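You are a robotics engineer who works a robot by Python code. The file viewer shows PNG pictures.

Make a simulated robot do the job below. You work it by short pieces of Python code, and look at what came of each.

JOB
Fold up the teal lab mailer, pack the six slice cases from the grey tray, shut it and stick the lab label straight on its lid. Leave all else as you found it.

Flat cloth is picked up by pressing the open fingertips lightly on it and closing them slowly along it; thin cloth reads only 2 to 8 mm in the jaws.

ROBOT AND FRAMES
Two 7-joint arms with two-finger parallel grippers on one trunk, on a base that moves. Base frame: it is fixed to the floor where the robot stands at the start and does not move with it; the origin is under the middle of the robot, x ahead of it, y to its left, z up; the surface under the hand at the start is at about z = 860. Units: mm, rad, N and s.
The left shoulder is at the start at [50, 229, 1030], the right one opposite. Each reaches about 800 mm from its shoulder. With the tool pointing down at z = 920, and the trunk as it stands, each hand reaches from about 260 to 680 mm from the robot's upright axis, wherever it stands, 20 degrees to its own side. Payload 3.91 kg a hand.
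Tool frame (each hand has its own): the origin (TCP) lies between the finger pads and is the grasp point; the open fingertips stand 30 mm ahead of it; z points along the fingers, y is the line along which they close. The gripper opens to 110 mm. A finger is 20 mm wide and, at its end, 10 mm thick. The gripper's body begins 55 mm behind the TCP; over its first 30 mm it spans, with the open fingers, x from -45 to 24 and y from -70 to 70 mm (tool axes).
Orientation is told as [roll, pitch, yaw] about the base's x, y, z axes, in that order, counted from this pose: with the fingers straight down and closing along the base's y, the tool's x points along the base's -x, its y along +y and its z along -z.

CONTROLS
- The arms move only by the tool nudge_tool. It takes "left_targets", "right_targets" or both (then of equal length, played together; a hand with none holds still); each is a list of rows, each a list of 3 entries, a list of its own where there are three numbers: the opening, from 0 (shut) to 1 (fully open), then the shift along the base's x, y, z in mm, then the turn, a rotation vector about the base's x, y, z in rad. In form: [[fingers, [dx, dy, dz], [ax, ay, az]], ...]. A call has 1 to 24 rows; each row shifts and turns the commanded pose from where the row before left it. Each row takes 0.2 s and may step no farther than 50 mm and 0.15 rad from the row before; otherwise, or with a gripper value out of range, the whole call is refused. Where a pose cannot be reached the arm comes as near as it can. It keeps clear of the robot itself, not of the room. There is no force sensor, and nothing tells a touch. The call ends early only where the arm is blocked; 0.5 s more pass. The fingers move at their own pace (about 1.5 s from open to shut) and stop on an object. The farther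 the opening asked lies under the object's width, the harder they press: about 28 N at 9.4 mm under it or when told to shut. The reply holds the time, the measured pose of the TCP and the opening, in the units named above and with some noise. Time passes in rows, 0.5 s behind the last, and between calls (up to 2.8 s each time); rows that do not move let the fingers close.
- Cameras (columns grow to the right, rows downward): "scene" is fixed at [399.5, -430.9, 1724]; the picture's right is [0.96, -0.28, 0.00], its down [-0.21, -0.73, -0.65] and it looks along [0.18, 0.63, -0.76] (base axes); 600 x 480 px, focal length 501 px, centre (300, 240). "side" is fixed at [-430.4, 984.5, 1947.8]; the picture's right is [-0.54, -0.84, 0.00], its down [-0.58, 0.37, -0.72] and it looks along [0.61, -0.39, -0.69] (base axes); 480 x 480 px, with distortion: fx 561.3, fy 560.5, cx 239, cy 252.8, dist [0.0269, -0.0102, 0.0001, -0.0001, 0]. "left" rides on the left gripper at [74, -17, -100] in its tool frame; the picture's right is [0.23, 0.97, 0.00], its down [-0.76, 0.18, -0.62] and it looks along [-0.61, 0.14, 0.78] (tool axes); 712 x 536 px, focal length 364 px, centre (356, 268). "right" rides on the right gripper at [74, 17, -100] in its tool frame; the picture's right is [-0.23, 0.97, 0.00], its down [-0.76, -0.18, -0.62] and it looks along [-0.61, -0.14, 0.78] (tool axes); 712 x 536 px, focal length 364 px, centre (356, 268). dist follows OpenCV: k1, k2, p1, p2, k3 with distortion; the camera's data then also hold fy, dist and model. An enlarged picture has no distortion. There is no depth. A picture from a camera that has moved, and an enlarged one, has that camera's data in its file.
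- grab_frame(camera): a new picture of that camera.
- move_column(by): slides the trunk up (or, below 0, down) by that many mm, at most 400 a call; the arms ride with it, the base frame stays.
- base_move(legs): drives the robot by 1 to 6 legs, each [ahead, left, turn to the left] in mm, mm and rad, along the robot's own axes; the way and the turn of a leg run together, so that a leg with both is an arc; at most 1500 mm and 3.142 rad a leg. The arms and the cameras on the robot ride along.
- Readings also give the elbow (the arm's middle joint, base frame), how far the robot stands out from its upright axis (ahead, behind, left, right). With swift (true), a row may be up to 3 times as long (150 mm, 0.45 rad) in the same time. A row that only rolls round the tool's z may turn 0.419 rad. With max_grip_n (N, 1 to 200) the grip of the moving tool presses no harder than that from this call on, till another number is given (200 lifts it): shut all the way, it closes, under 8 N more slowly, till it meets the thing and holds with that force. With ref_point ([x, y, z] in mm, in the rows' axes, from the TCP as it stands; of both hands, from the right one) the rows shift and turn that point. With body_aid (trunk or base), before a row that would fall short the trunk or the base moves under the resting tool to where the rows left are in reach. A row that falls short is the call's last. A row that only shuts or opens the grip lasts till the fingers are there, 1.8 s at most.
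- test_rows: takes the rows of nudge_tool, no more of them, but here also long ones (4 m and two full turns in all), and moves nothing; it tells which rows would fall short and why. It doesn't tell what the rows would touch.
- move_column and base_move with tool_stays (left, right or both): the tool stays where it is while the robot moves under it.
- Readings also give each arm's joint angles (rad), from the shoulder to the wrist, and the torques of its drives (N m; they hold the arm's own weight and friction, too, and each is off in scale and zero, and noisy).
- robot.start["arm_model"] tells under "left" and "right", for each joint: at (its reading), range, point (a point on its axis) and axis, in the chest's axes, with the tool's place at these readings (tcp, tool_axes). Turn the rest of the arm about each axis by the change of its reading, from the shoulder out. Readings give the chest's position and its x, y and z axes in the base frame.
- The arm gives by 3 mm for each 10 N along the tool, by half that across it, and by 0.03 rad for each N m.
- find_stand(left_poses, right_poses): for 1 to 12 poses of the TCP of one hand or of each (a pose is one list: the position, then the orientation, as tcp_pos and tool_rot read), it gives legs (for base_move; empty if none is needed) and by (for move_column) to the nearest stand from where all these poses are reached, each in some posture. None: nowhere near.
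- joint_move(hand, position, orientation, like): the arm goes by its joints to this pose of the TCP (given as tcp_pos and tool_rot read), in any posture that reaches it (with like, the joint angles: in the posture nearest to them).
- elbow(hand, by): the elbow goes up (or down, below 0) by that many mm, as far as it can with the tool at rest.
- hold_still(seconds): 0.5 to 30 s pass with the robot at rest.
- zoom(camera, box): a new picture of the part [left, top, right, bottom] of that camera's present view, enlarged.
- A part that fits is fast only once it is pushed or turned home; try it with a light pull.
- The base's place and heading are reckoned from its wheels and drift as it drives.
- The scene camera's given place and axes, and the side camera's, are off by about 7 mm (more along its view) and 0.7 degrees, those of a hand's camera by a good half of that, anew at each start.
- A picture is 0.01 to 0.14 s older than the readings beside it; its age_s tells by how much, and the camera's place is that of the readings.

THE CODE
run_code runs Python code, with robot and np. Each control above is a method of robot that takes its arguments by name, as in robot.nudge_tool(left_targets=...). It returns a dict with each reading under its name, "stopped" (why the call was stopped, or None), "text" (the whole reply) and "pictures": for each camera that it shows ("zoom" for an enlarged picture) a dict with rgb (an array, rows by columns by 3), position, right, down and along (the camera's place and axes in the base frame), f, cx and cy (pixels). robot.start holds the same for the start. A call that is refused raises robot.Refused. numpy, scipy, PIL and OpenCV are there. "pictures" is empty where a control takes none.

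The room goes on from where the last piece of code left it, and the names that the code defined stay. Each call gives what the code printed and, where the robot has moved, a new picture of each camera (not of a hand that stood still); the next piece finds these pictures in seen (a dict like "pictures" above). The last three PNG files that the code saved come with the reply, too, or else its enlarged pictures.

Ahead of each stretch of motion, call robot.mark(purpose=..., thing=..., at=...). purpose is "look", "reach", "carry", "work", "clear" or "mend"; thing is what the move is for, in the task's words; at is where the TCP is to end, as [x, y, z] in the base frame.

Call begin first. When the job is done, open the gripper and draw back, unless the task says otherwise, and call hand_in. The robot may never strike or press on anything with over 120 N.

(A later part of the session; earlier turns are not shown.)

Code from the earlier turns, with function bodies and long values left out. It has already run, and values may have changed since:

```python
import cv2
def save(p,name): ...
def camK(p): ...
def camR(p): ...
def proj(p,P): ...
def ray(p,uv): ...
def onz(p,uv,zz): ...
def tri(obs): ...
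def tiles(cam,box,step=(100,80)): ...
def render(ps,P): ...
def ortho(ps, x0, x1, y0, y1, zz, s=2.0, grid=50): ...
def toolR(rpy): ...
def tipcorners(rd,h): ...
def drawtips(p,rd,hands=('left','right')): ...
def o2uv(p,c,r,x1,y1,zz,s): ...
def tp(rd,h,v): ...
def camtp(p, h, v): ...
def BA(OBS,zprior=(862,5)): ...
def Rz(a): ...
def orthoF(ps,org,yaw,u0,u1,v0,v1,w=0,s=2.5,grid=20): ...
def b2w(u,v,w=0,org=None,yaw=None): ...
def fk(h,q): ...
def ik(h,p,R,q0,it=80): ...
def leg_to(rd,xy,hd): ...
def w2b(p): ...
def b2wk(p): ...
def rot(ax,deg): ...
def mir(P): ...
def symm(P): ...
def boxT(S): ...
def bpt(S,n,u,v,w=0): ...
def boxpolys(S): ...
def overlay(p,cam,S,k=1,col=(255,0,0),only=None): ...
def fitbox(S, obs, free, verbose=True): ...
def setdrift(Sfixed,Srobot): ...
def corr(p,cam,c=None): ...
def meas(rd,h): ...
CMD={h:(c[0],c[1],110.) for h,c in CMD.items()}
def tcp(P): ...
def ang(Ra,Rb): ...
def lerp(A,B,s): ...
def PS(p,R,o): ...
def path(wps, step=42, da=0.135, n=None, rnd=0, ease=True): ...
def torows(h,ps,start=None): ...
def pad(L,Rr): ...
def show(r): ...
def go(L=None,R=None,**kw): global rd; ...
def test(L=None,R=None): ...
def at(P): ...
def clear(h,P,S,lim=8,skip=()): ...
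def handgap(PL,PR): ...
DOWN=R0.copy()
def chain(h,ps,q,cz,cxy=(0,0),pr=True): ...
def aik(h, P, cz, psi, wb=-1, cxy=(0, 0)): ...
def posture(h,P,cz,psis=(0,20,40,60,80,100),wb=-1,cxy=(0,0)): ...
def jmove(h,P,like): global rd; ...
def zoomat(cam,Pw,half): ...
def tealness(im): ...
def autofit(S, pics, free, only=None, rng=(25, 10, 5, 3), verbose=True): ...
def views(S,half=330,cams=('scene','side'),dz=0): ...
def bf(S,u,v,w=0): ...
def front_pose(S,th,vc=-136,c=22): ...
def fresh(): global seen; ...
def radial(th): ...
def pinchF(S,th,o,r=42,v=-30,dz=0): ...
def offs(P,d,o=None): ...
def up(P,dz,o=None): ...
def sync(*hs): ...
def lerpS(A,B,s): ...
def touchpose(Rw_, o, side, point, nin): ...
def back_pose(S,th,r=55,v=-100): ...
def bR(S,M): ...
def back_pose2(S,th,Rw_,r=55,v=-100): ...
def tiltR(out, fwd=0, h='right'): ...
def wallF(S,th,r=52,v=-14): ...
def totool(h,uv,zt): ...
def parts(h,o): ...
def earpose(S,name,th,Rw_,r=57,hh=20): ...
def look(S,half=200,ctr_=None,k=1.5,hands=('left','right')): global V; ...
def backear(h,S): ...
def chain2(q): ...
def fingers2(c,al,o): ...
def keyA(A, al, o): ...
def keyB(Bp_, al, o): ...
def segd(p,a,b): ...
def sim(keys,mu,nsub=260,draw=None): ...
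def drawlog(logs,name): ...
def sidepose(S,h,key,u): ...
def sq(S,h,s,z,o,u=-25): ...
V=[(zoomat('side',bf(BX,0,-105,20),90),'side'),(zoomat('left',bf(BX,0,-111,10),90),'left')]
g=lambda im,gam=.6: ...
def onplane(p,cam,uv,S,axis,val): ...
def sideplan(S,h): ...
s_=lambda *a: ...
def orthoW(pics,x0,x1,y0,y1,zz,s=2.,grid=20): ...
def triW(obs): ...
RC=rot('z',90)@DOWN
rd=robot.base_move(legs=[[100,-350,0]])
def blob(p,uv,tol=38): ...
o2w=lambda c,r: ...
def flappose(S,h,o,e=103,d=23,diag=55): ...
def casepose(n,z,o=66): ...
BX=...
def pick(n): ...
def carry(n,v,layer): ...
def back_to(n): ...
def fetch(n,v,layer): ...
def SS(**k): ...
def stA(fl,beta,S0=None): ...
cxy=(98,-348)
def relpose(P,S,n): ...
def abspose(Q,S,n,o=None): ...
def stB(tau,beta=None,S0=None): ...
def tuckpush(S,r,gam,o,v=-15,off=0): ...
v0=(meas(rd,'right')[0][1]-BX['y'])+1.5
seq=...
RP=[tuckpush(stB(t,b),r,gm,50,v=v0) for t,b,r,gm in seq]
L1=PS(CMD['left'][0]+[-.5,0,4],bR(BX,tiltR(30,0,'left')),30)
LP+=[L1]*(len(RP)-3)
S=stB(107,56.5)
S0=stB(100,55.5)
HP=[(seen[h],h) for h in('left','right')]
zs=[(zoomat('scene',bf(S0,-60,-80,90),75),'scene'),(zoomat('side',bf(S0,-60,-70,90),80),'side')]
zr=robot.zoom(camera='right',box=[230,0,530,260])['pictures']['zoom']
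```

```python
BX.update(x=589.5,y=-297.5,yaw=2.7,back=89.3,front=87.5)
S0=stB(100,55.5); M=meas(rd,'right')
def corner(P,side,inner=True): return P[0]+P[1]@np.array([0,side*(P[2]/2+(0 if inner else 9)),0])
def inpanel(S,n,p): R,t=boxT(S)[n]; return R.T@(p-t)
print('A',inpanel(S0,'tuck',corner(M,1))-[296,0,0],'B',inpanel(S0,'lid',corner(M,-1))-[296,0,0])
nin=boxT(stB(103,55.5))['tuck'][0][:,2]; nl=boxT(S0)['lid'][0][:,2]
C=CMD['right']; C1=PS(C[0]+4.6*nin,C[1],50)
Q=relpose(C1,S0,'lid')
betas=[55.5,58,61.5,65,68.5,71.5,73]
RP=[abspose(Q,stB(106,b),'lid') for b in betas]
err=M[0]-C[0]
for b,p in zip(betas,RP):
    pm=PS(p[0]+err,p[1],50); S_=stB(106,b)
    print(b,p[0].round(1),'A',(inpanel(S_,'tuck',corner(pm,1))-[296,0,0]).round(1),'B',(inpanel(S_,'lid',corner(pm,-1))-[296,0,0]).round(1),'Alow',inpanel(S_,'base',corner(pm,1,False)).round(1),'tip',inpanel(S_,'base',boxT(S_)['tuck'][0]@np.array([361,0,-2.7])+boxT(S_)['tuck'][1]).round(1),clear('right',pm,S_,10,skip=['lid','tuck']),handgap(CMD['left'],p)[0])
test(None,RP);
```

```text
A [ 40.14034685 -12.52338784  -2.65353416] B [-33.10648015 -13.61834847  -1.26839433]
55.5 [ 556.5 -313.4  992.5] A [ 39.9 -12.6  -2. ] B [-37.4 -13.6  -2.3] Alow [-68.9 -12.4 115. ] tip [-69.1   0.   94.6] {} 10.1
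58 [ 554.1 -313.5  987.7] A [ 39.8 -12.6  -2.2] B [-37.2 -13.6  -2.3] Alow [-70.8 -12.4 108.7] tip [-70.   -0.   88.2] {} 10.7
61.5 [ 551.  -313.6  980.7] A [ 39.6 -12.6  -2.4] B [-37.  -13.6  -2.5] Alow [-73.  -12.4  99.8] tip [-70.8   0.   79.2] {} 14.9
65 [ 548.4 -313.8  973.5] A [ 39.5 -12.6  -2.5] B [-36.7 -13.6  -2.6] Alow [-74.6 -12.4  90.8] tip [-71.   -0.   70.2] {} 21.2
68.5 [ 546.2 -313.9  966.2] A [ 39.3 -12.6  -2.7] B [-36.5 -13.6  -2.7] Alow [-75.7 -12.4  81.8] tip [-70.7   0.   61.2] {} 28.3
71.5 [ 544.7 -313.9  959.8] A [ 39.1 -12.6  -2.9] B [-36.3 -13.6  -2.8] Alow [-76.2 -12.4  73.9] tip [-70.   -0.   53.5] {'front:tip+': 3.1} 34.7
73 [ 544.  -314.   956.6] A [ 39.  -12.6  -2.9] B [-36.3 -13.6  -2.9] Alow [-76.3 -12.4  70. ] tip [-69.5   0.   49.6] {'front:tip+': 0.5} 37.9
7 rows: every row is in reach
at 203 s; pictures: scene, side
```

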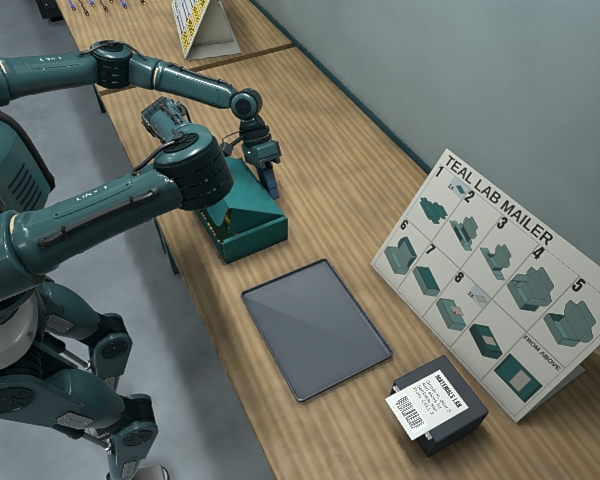

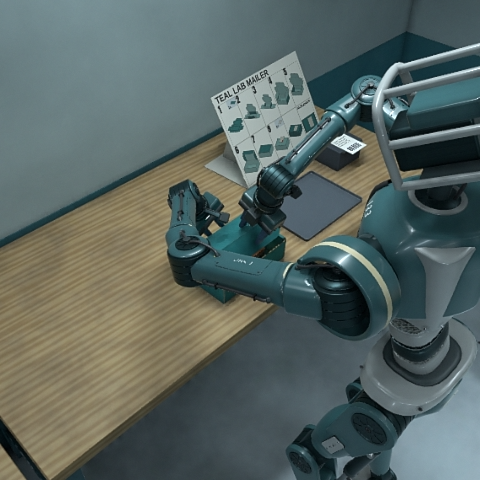

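```python
betas=[55.8,58,61.5,65,68,70.3]
RP=[abspose(Q,stB(106,b),'lid') for b in betas]
robot.mark(purpose='work',thing='mailer lid',at=at(RP[-1])); go(None,RP)
S=stB(105,70.3); fresh(); look(S,150,(-10,0,60))
```

```text
left tip [ 677.9 -315.2  912.9] err [2.  1.8 0.9] rot err [ 0.4 -0.2  0.3] open 30.1 elbow [ 439.  -35. 1168.] q [1.33, 0.34, -1.6, 1.02, 1.86, -1.04, 0.57]
right tip [ 542.7 -313.   960.8] err [-2.5  0.9 -1.6] rot err [ 0.3  0.1 -0.3] open 49.9 elbow [ 454. -574. 1294.] q [1.76, 0.06, -2.07, 1.92, 0.96, -1.26, 0.48]
t 204.6 chest [  97.8 -347.9 1239.9] stopped None
at 205 s; pictures: scene, right, side, a1.png, a2.png
```

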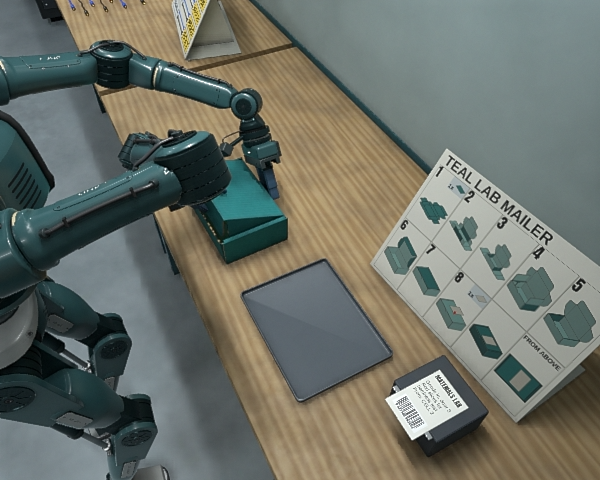

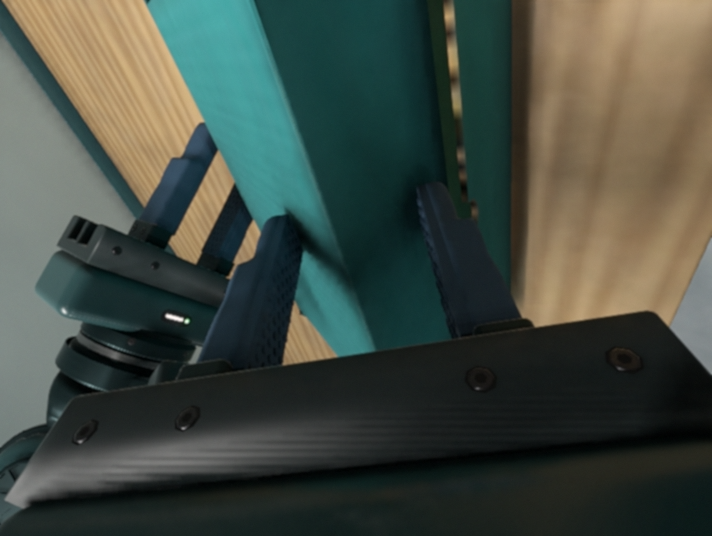

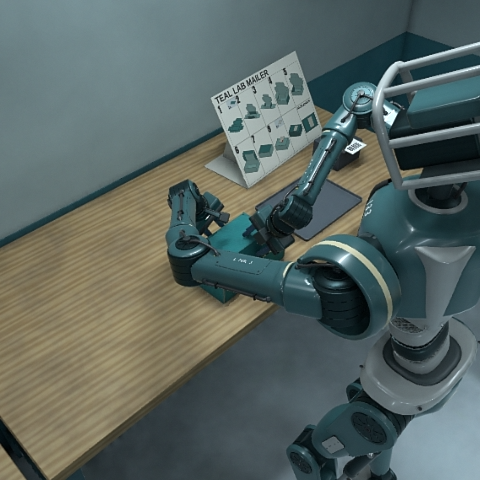

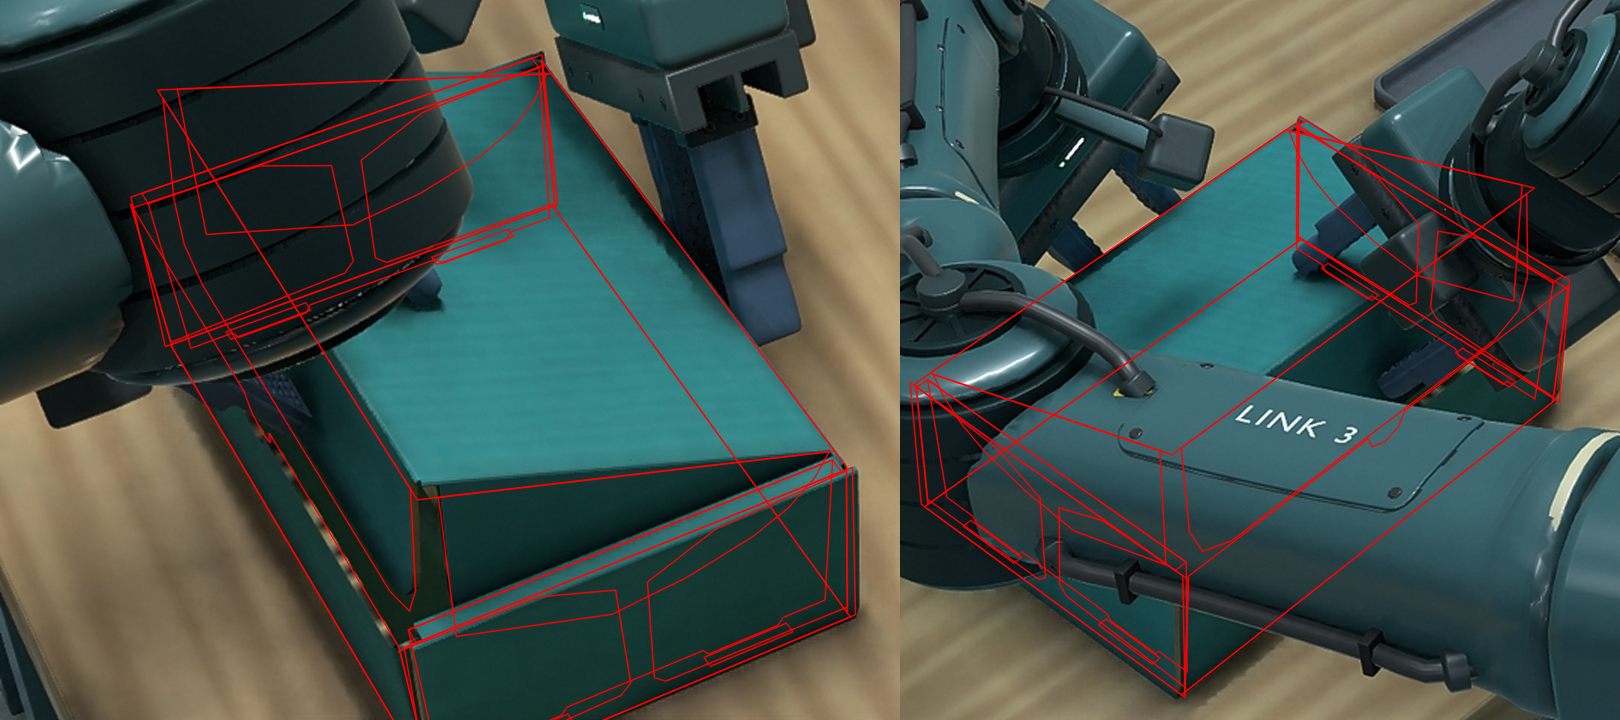

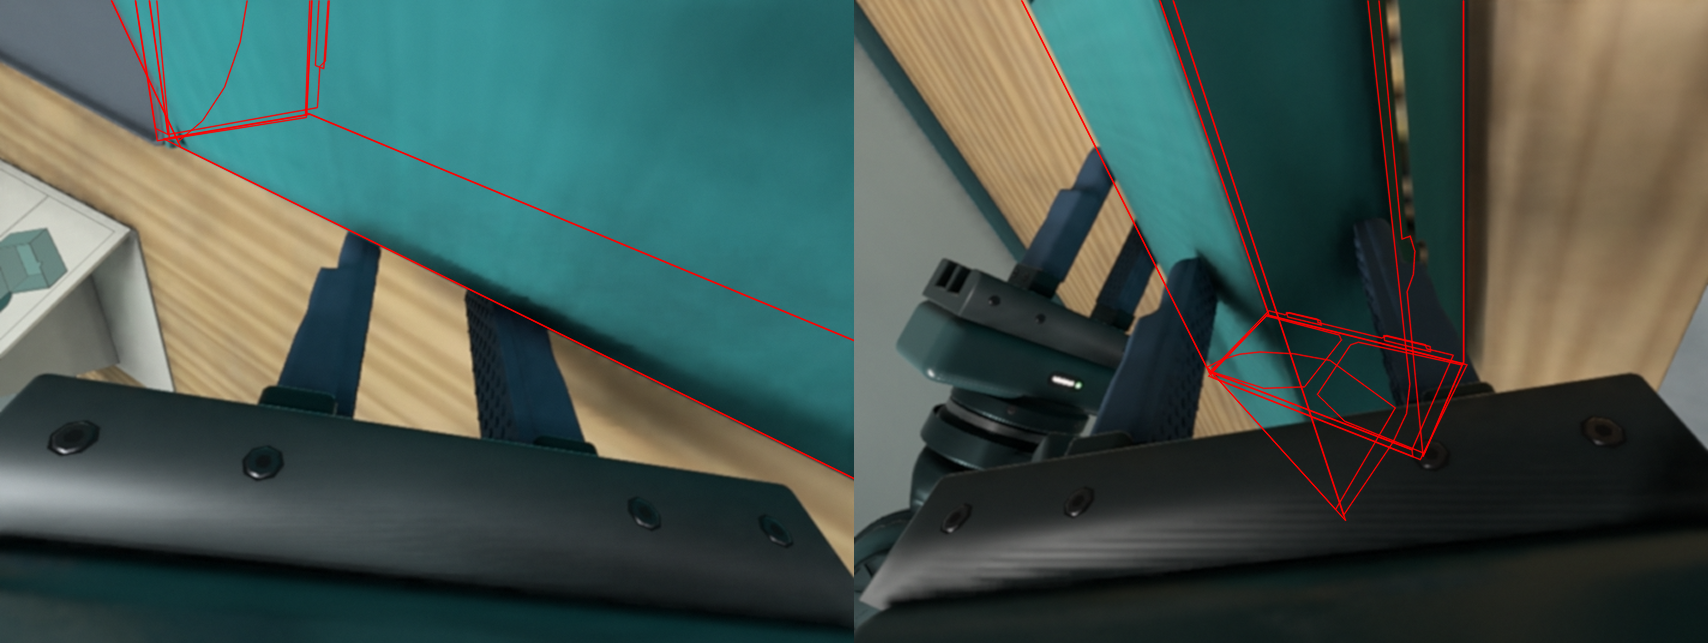

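```python
def lidpress(beta,eB,gam,o=50,v=-13.5):
    S_=stB(93,beta); R,t=boxT(S_)['lid']; pt=R@np.array([296+eB,v,-2.7])+t
    Rw=bR(S_,rot('y',-gam)@RC); P=PS(pt-Rw@np.array([0,-o/2,0]),Rw,o)
    return P
C=CMD['right']; print('now',C[0].round(1),np.degrees(np.arcsin(C[1][0,2])).round(1),lidpress(70.3,-37,36)[0].round(1))
seq=[(72.5,-37,31),(75,-35,25),(77.5,-30,19),(80,-24,14),(83,-19,10),(86.5,-18,8),(89.5,-18,8),(92,-18,8),(93.3,-18,8)]
RP=[lidpress(*s) for s in seq]
for s,p in zip(seq,RP):
    S_=stB(92,s[0]); print(s,p[0].round(1),'Ain',inpanel(S_,'base',corner(p,1)).round(1),'Aout',inpanel(S_,'base',corner(p,1,False)).round(1),'A in tuck',(inpanel(S_,'tuck',corner(p,1))-[296,0,0]).round(1),clear('right',p,S_,12,skip=['lid','tuck']),handgap(CMD['left'],p)[0])
test(None,RP);
```

```text
now [ 545.2 -313.9  962.3] 35.8 [ 542.3 -313.2  959.6]
(72.5, -37, 31) [ 539.6 -313.4  957.4] Ain [-72.  -13.5  81.5] Aout [-79.7 -13.5  76.9] A in tuck [ 34.9 -13.5   2.7] {'front:tip+': 5.6} 36.0
(75, -35, 25) [ 535.  -313.6  955.5] Ain [-77.9 -13.5  82. ] Aout [-86.  -13.5  78.2] A in tuck [ 29.3 -13.5  -4.3] {'front:tip+': 9.5} 32.9
(77.5, -30, 19) [ 527.8 -313.9  954.2] Ain [-86.  -13.5  83.1] Aout [-94.5 -13.5  80.2] A in tuck [ 23.  -13.5 -13.4] {} 29.6
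(80, -24, 14) [ 520.2 -314.3  952.3] Ain [-94.3 -13.5  83.3] Aout [-103.   -13.5   81.1] A in tuck [ 16.9 -13.5 -22.3] {} 28.5
(83, -19, 10) [ 513.8 -314.6  948.2] Ain [-101.1  -13.5   80.8] Aout [-109.9  -13.5   79.3] A in tuck [ 10.9 -13.5 -29.2] {} 28.2
(86.5, -18, 8) [ 511.7 -314.7  941.2] Ain [-103.2  -13.5   74.7] Aout [-112.1  -13.5   73.5] A in tuck [  6.2 -13.5 -31.2] {} 26.9
(89.5, -18, 8) [ 511.4 -314.7  934.4] Ain [-103.6  -13.5   67.9] Aout [-112.5  -13.5   66.6] A in tuck [  3.6 -13.5 -31.6] {} 27.5
(92, -18, 8) [ 511.3 -314.7  928.6] Ain [-103.7  -13.5   62.2] Aout [-112.6  -13.5   60.9] A in tuck [  1.4 -13.5 -31.8] {} 28.0
(93.3, -18, 8) [ 511.4 -314.7  925.7] Ain [-103.6  -13.5   59.2] Aout [-112.5  -13.5   57.9] A in tuck [  0.3 -13.5 -31.9] {} 28.3
9 rows: every row is in reach
at 205 s; pictures: scene, side
```

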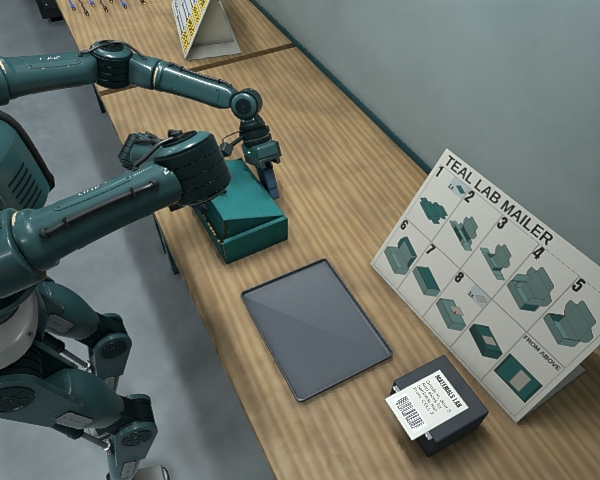

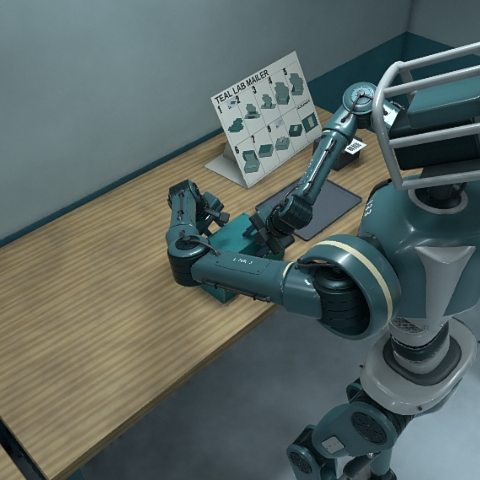

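```python
seq=[(72.5,-38.5,31,50),(75,-38,26,50),(77.5,-37,21,54),(80.5,-36,16,60),(83.5,-35,12,66),(86.5,-35,9,66),(89.5,-35,8,66),(92,-35,8,66),(93.3,-35,8,66)]
RP=[lidpress(*s) for s in seq]
for s,p in zip(seq,RP):
    S_=stB(92,s[0]); print(s,'Ain',inpanel(S_,'base',corner(p,1)).round(1),clear('right',p,S_,12,skip=['lid','tuck']),handgap(CMD['left'],p)[0])
r=test(None,RP)
if 'every row' in r['text']:
    robot.mark(purpose='work',thing='mailer lid',at=at(RP[-1])); go(None,RP)
    S=stB(88,91); fresh(); look(S,150,(-10,0,50))
```

```text
(72.5, -38.5, 31, 50) Ain [-70.6 -13.5  81. ] {'front:tip+': 5.0} 35.0
(75, -38, 26, 50) Ain [-74.6 -13.5  80.4] {'front:tip+': 6.5} 31.7
(77.5, -37, 21, 54) Ain [-82.3 -13.5  78.5] {'front:tip+': 8.2} 27.6
(80.5, -36, 16, 60) Ain [-91.8 -13.5  75.8] {} 25.0
(83.5, -35, 12, 66) Ain [-100.7  -13.5   72.9] {} 23.5
(86.5, -35, 9, 66) Ain [-101.9  -13.5   70.3] {} 19.4
(89.5, -35, 8, 66) Ain [-102.5  -13.5   65.5] {} 18.4
(92, -35, 8, 66) Ain [-102.5  -13.5   60.5] {} 19.1
(93.3, -35, 8, 66) Ain [-102.5  -13.5   57.9] {} 19.4
9 rows: every row is in reach
left tip [ 676.3 -316.   911.8] err [ 0.3  1.  -0.2] rot err [ 0.6 -0.   0.3] open 30.1 elbow [ 438.  -34. 1170.] q [1.33, 0.34, -1.6, 1.02, 1.86, -1.04, 0.57]
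right tip [ 518.7 -313.   925.6] err [-1.7  1.3  0.1] rot err [-0.1 -0.5 -0.2] open 66.7 elbow [ 459. -592. 1259.] q [1.66, 0.11, -1.98, 1.67, 1.46, -1.17, -0.01]
t 206.6 chest [  97.6 -348.4 1240.2] stopped None
at 207 s; pictures: scene, right, side, a1.png, a2.png
```

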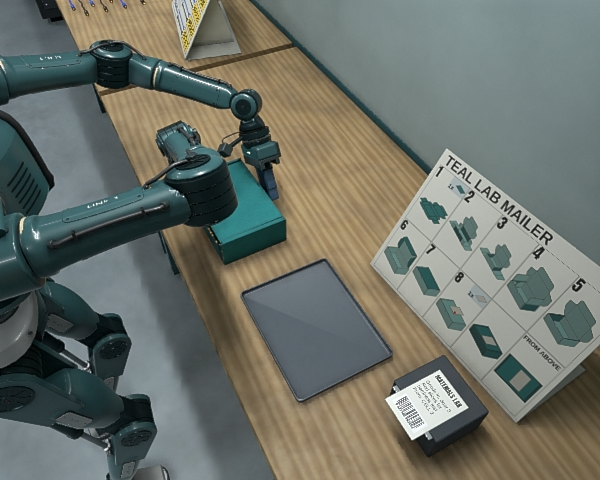

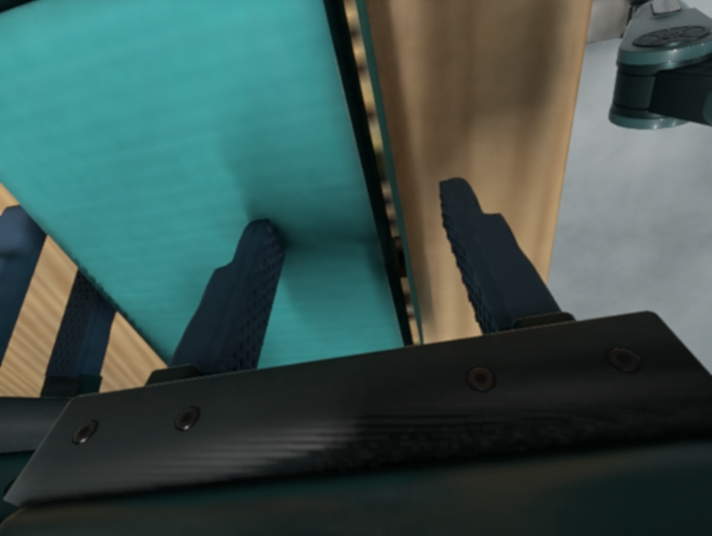

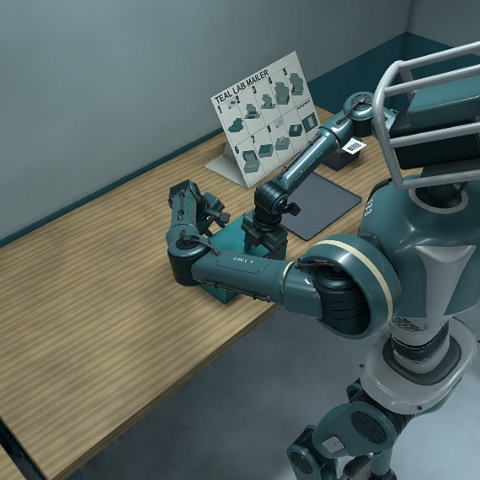

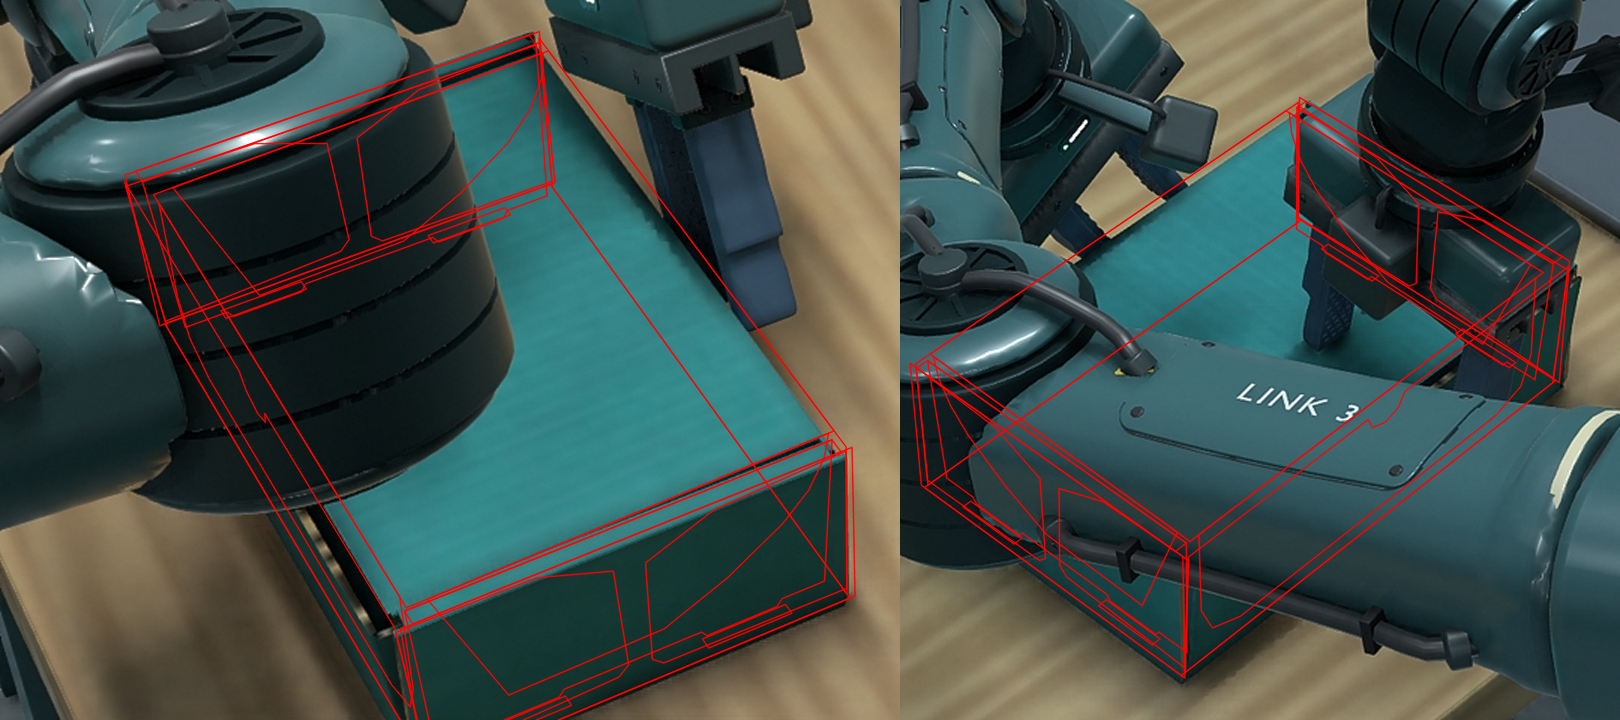

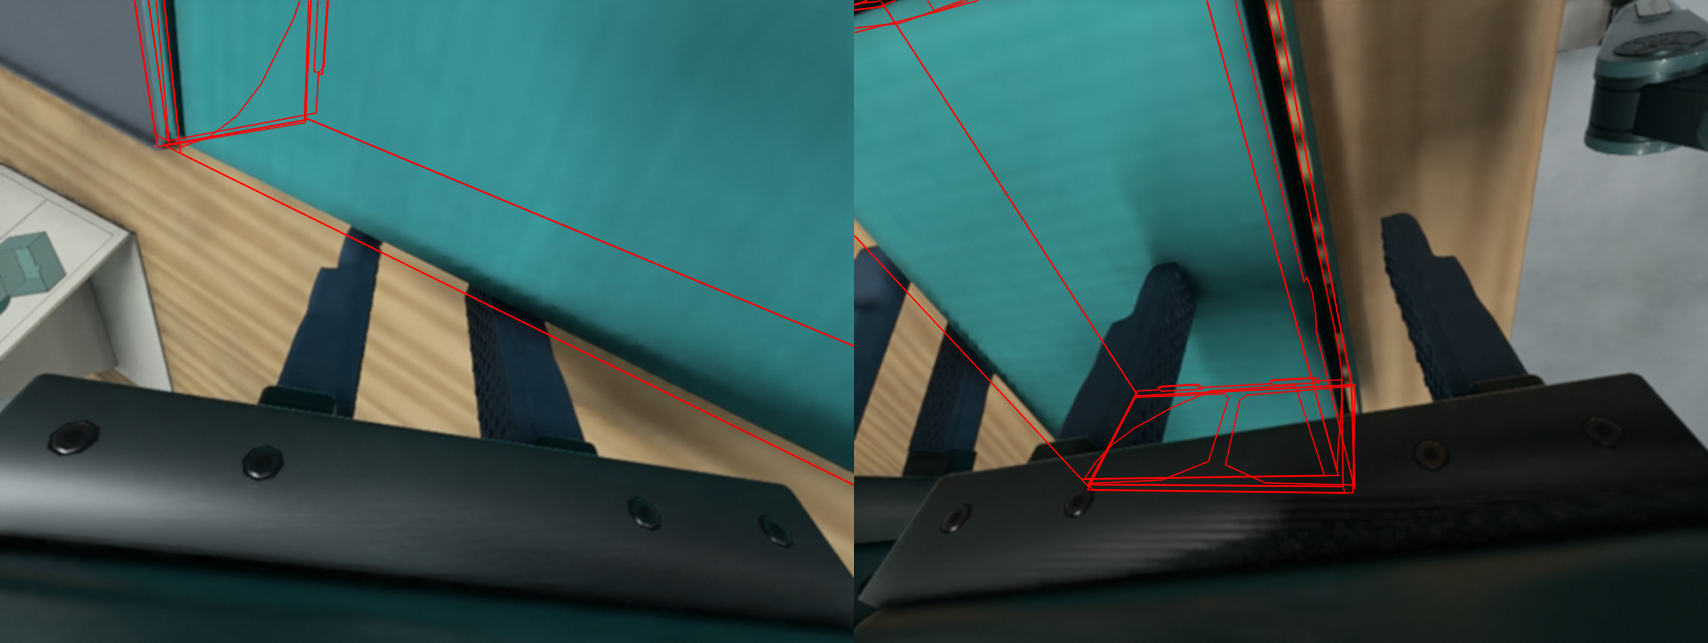

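```python
LC=np.array([693,-895,930.])
zs=[(zoomat('scene',LC,95),'scene'),(zoomat('side',LC,110),'side')]
save(np.hstack([cv2.resize(g(p['rgb']),None,fx=1.6,fy=1.6,interpolation=cv2.INTER_CUBIC) for p,c in zs]),'a1.png')
print([p['rgb'].shape for p,c in zs])
z=robot.zoom(camera='scene',box=[425,280,545,410])['pictures']['zoom']
save(cv2.resize(z['rgb'],None,fx=1.6,fy=1.6,interpolation=cv2.INTER_CUBIC),'a2.png')
```

```text
[(480, 600, 3), (480, 480, 3)]
at 207 s; pictures: a1.png, a2.png
```

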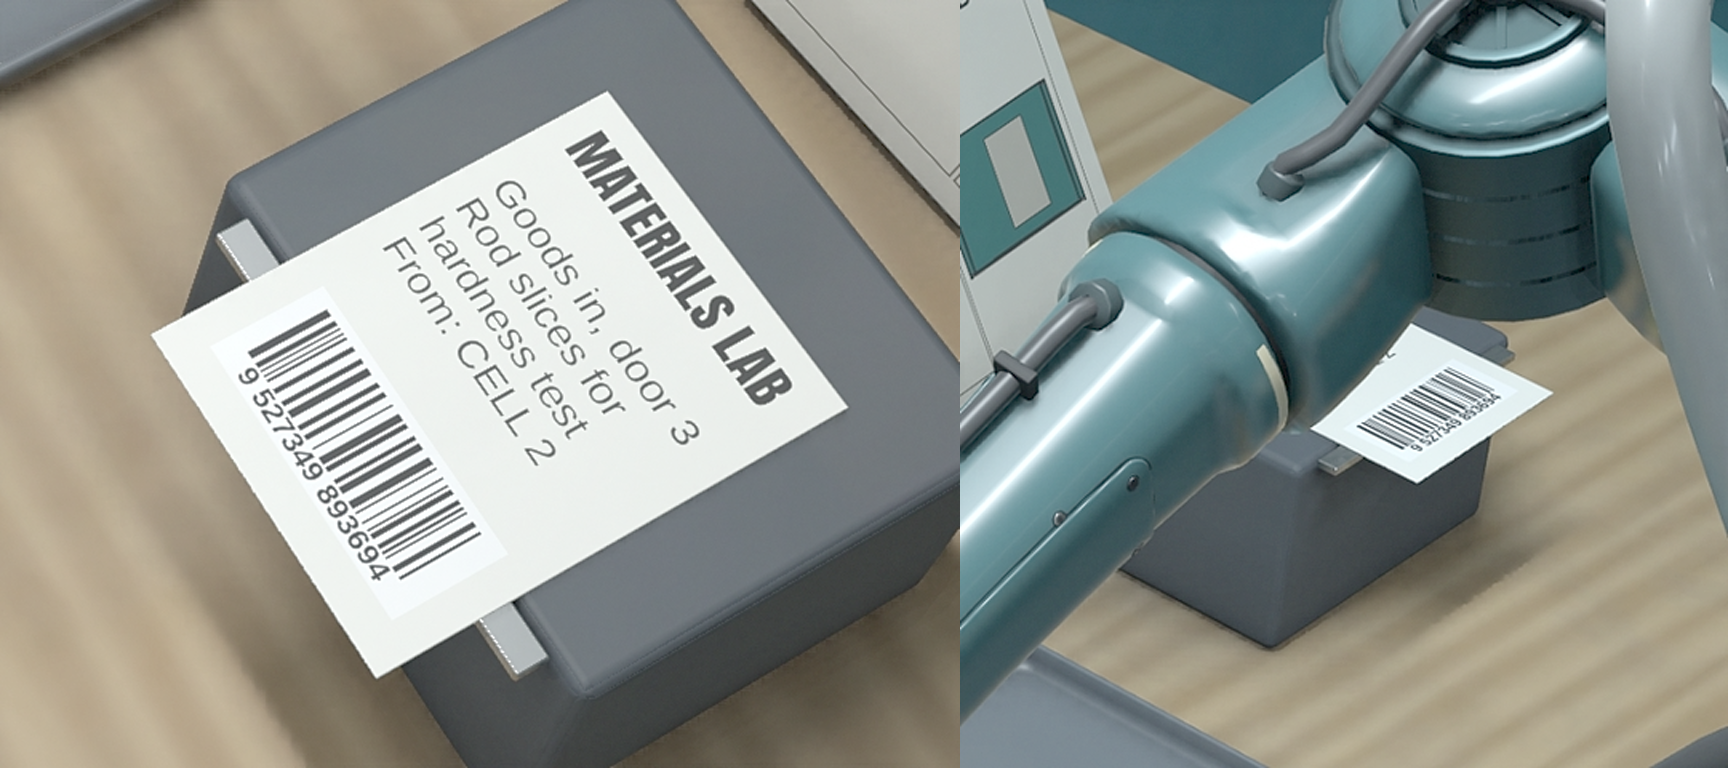

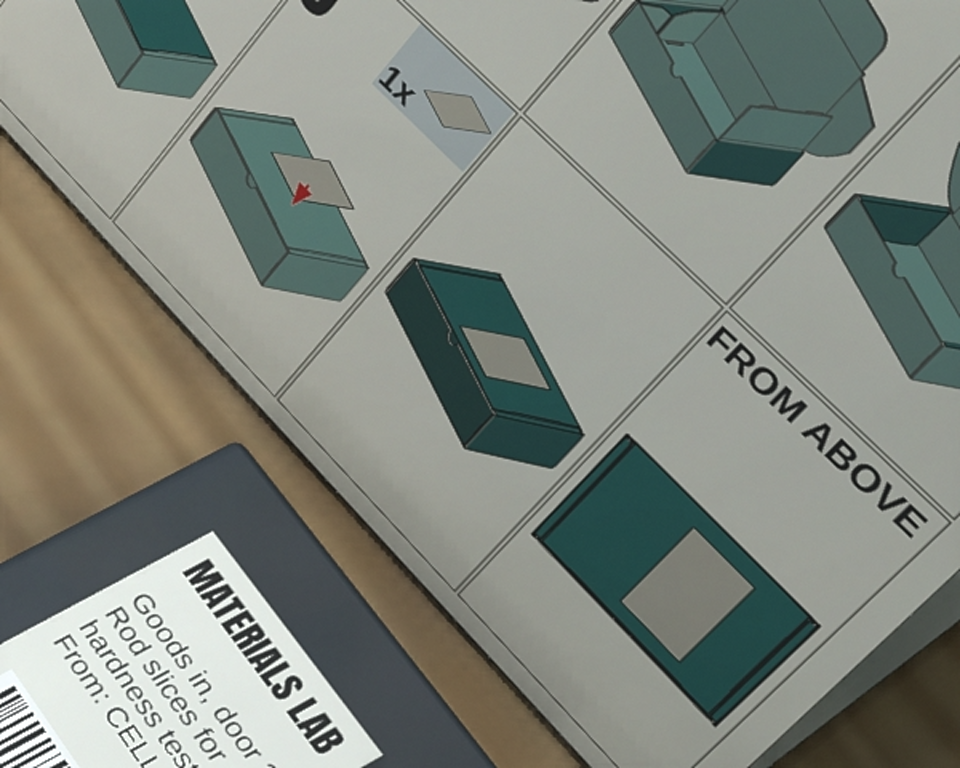

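```python
Hm=cv2.getPerspectiveTransform(np.float32([[628,435],[820,626],[715,724],[532,535]]),np.float32([[78.7,119.7],[78.7,-119.7],[-78.7,-119.7],[-78.7,119.7]]))
q=cv2.perspectiveTransform(np.float32([[[694,528],[753,588],[680,661],[622,600]]]),Hm)[0]; print(q.round(1),q.mean(0))
(ps,_),(pd,_)=zs
A1=triW([(ps,'scene',(151/1.6,333/1.6)),(pd,'side',((1420-960)/1.6,483/1.6))]); A2=triW([(ps,'scene',(377/1.6,679/1.6)),(pd,'side',((1553-960)/1.6,393/1.6))]); print(A1,A2)
B1=triW([(ps,'scene',(217/1.6,236/1.6)),(pd,'side',((1336-960)/1.6,470/1.6))]); print('bar',B1)
for zz in(934,936.8):
    print(zz,[b2wk(onz(corr(ps,'scene'),np.array(uv)/1.6,zz))[:2].round(1).tolist() for uv in[(151,333),(377,679),(848,408),(607,91),(217,236),(517,674),(232,183),(585,697)]])
```

```text
[[ 57.5  18.2]
 [ 56.8 -56.1]
 [-57.5 -57.9]
 [-56.4  18. ]] [  0.10469627 -19.472874  ]
(array([ 636.2, -858.4,  937.2]), array([1.2, 1.2])) (array([ 637.8, -934.1,  936.7]), array([0.6, 0.6]))
bar (array([ 660.7, -846.4,  935.4]), array([0.5, 0.5]))
934 [[638.5, -857.0], [639.4, -933.3], [753.1, -931.6], [752.0, -855.5], [661.7, -845.8], [663.6, -944.4], [670.8, -837.6], [672.5, -953.6]]
936.8 [[637.5, -857.8], [638.4, -933.9], [751.7, -932.2], [750.6, -856.3], [660.6, -846.7], [662.5, -945.0], [669.7, -838.5], [671.4, -954.2]]
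at 207 s; pictures: none, as the robot has not moved
```

```python
LY=.8; LN=np.array([637.3,-896.0,937.0])
def labR(yaw,pitch): return rot('z',yaw)@rot('y',-(90-pitch))@RC
RG=labR(LY,0); ex=rot('z',LY)[:,0]
PRE=PS(LN-28*ex,RG,26); GR=PS(LN+10*ex,RG,26)
PL=PS(bf(BX,-45,-19.5,87),labR(BX['yaw'],8),0)
for P_ in(GR,PL): posture('right',P_,1240,psis=(0,20,40,60,80,100),cxy=cxy)
Rf=rot('x',180)
for P_ in(GR,PL): posture('right',PS(P_[0],rot(P_[1][:,2],179.9)@P_[1],0),1240,psis=(20,60,100),cxy=cxy)
C=CMD['right']
W=[C,up(C,55,60),PS([605,-560,1010],lerp(C,PRE,.45)[1],40),PS([606,-820,975],lerp(C,PRE,.93)[1],26),PRE]
RP=path(W,rnd=[30,70,50],step=46)
S=stB(88,91)
for p in RP: print(p[0].round(),clear('right',p,S,15),aik('right',p,1240,70,cxy=cxy)[0].round(2))
CL=CMD['left']; LW=PS(bf(BX,35,-19.5,74+80),bR(BX,DOWN),26)
LP=path([CL,PS(CL[0]+[5,8,45],lerp(CL,LW,.15)[1],30),LW],rnd=[25],n=7)
LP=[CL]*2+LP
for l,p in zip(LP,RP): print(l[0].round(),clear('left',l,S,10),handgap(l,p))
test(LP,RP);
```

```text
right [ 647. -896.  937.] [ 1.    0.01 -0.  ]
    0 [ 0.14  0.36  0.66  1.22  1.78 -0.73  3.13] margin -0.12 j7 [ 204. -699.  960.]
    20 [ 0.03  0.53  0.42  1.22  2.17 -0.55  2.99] margin 0.01 j7 [ 174. -741.  978.]
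    40 [-0.04  0.72  0.17  1.22  2.76 -0.42  2.65] margin 0.10 j5 [ 159. -784. 1009.]
    60 [-0.05  0.92 -0.12  1.22 -2.78 -0.41  2.15] margin 0.09 j5 [ 159. -822. 1049.]
    80 [ 0.07  1.1  -0.5   1.22 -2.18 -0.54  1.8 ] margin 0.68 j5 [ 175. -850. 1093.]
    100 [ 0.44  1.24 -1.13  1.22 -1.79 -0.73  1.66] margin 1.08 j5 [ 205. -864. 1137.]
right [ 545. -319.  950.] [ 0.99  0.05 -0.14]
    0 [-0.18 -0.11 -0.78  1.84 -1.33 -0.76 -0.48] margin 0.29 j2 [ 107. -529.  936.]
    20 [ 0.03  0.06 -0.99  1.84 -1.19 -1.03 -0.37] margin 0.46 j2 [ 169. -579.  930.]
    40 [ 0.28  0.18 -1.24  1.84 -1.04 -1.28 -0.23] margin 0.58 j2 [ 239. -614.  945.]
    60 [ 0.55  0.23 -1.52  1.84 -0.86 -1.51 -0.07] margin 0.50 j6 [ 310. -629.  980.]
    80 [ 0.83  0.21 -1.8   1.84 -0.65 -1.7   0.14] margin 0.31 j6 [ 372. -623. 1030.]
    100 [ 1.09  0.11 -2.06  1.84 -0.39 -1.84  0.39] margin 0.17 j6 [ 419. -595. 1089.]
right [ 647. -896.  937.] [ 1.    0.01 -0.  ]
    20 [ 0.03  0.53  0.42  1.22  2.17 -0.55 -0.15] margin 0.69 j5 [ 174. -741.  978.]
    60 [-0.05  0.92 -0.12  1.22 -2.78 -0.41 -1.  ] margin 0.09 j5 [ 159. -822. 1049.]
    100 [ 0.44  1.24 -1.13  1.22 -1.79 -0.73 -1.48] margin 1.08 j5 [ 205. -864. 1137.]
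right [ 545. -319.  950.] [ 0.99  0.05 -0.14]
    20 [ 0.03  0.06 -0.99  1.84 -1.19 -1.03  2.77] margin 0.23 j7 [ 169. -579.  930.]
    60 [ 0.55  0.23 -1.52  1.84 -0.86 -1.51  3.07] margin -0.07 j7 [ 310. -629.  980.]
    100 [ 1.09  0.11 -2.06  1.84 -0.39 -1.84 -2.76] margin 0.17 j6 [ 419. -595. 1089.]
[ 520. -314.  947.] {} [ 1.07  0.14 -1.25  1.68  0.94 -1.8  -0.25]
[ 527. -333.  982.] {} [ 1.11  0.19 -1.2   1.77  0.96 -1.86 -0.25]
[ 541. -375.  988.] {} [ 1.08  0.32 -1.18  1.9   0.88 -1.84 -0.28]
[ 556. -416.  993.] {} [ 1.05  0.46 -1.15  2.01  0.79 -1.79 -0.33]
[ 570. -458.  998.] {} [ 1.    0.6  -1.12  2.1   0.71 -1.72 -0.39]
[ 584. -500. 1003.] {} [ 0.94  0.74 -1.07  2.17  0.62 -1.6  -0.45]
[ 596. -542. 1005.] {} [ 0.83  0.89 -0.99  2.21  0.54 -1.45 -0.5 ]
[ 603. -585. 1005.] {} [ 0.66  1.02 -0.86  2.23  0.43 -1.27 -0.54]
[ 605. -628. 1001.] {} [ 0.38  1.11 -0.65  2.23  0.32 -1.06 -0.55]
[ 605. -671.  995.] {} [ 0.05  1.15 -0.37  2.19  0.19 -0.83 -0.54]
[ 606. -713.  989.] {} [-0.22  1.14 -0.14  2.11  0.03 -0.59 -0.46]
[ 606. -756.  984.] {} [-0.38  1.1   0.    2.   -0.25 -0.37 -0.25]
[ 606. -798.  977.] {} [-0.43  1.07  0.05  1.85 -0.94 -0.22  0.41]
[ 607. -839.  965.] {} [-0.4   1.04  0.03  1.66 -1.91 -0.25  1.36]
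[ 608. -877.  947.] {} [-0.3   1.02 -0.04  1.45 -2.36 -0.39  1.81]
[ 609. -896.  937.] {} [-0.24  1.01 -0.09  1.33 -2.48 -0.47  1.94]
[ 676. -317.  912.] {'back:tip+': -0.8, 'back:fing+': -1.8, 'back:tip-': -1.7, 'back:fing-': 7.2, 'lid:tip+': 7.0, 'lid:fing+': -1.8, 'lid:tip-': -1.7, 'lid:fing-': 7.2} (18.3, 'cam', 'body')
[ 676. -317.  912.] {'back:tip+': -0.8, 'back:fing+': -1.8, 'back:tip-': -1.7, 'back:fing-': 7.2, 'lid:tip+': 7.0, 'lid:fing+': -1.8, 'lid:tip-': -1.7, 'lid:fing-': 7.2} (33.3, 'cam', 'body')
[ 678. -314.  926.] {'back:tip+': 0.7, 'back:fing+': 0.0, 'back:tip-': 0.0, 'lid:tip+': 0.7, 'lid:fing+': 0.0, 'lid:tip-': 0.0} (63.3, 'cam', 'body')
[ 677. -311.  954.] {'back:tip+': 9.7, 'lid:tip+': 9.7} (85.3, 'cam', 'bump')
[ 667. -311.  972.] {} (107.5, 'cam', 'bump')
[ 655. -312.  985.] {} (132.7, 'body', 'body')
[ 643. -313.  998.] {} (154.8, 'body', 'bump')
[ 631. -315. 1011.] {} (182.4, 'body', 'bump')
[ 625. -315. 1017.] {} (220.2, 'body', 'bump')
16 rows: every row is in reach
at 207 s; pictures: scene, side
```

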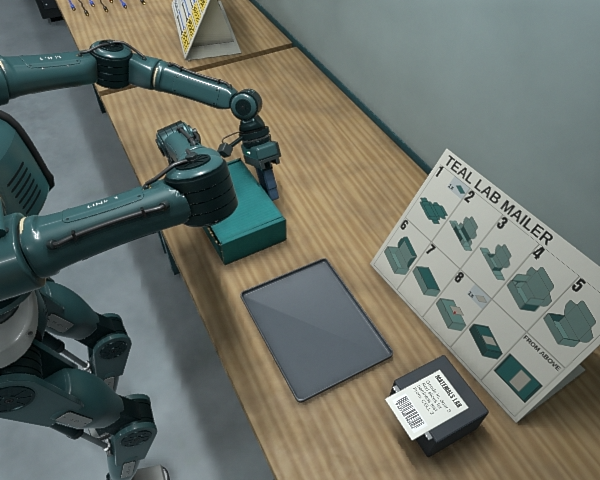

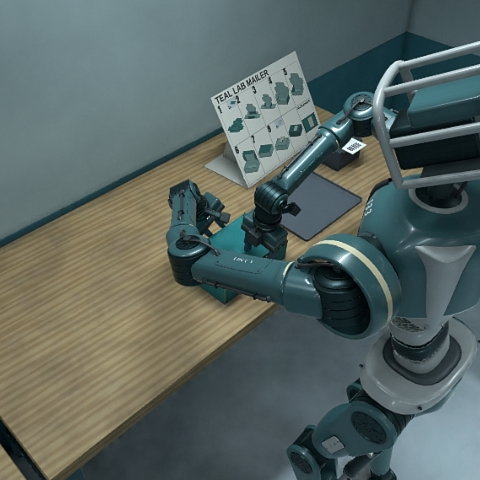

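```python
LP=path([CL,PS(CL[0]+[9,3,18],CL[1],30),PS(CL[0]+[6,8,55],lerp(CL,LW,.2)[1],30),LW],rnd=[10,25],n=8)
LP=[CL]*1+LP
print([(clear('left',l,S,3),handgap(l,p)[0]) for l,p in zip(LP,RP)])
robot.mark(purpose='reach',thing='lab label',at=at(RP[-1])); go(LP,RP)
fresh(); S=stB(88,90); look(S,150,(0,0,50))
zs=[(zoomat('scene',[640,-895,935],110),'scene'),(zoomat('side',[640,-895,935],130),'side')]
save(np.hstack([cv2.resize(g(p['rgb']),None,fx=1.5,fy=1.5,interpolation=cv2.INTER_CUBIC) for p,c in zs]),'a3.png')
```

```text
[({'back:tip+': -0.8, 'back:fing+': -1.8, 'back:tip-': -1.7, 'lid:fing+': -1.8, 'lid:tip-': -1.7}, 18.3), ({}, 33.2), ({}, 54.7), ({}, 80.6), ({}, 103.9), ({}, 129.3), ({}, 153.4), ({}, 182.0), ({}, 220.2)]
left tip [ 625.4 -314.4 1017.6] err [0.1 0.9 0.6] rot err [ 0.3 -0.4  0.3] open 26.9 elbow [ 452.  -72. 1272.] q [1.7, 0.21, -1.78, 1.26, 1.74, -1.44, 1.08]
right tip [ 607.1 -895.5  935.2] err [-2.2  0.9 -1.8] rot err [ 0.2  0.2 -0.1] open 27.0 elbow [ 229. -872. 1190.] q [1.18, 1.32, -2.22, 1.36, -1.44, -1.02, 1.6]
t 210.5 chest [  98.2 -348.1 1235.2] stopped None
at 211 s; pictures: scene, right, left, side, a1.png, a2.png, a3.png
```

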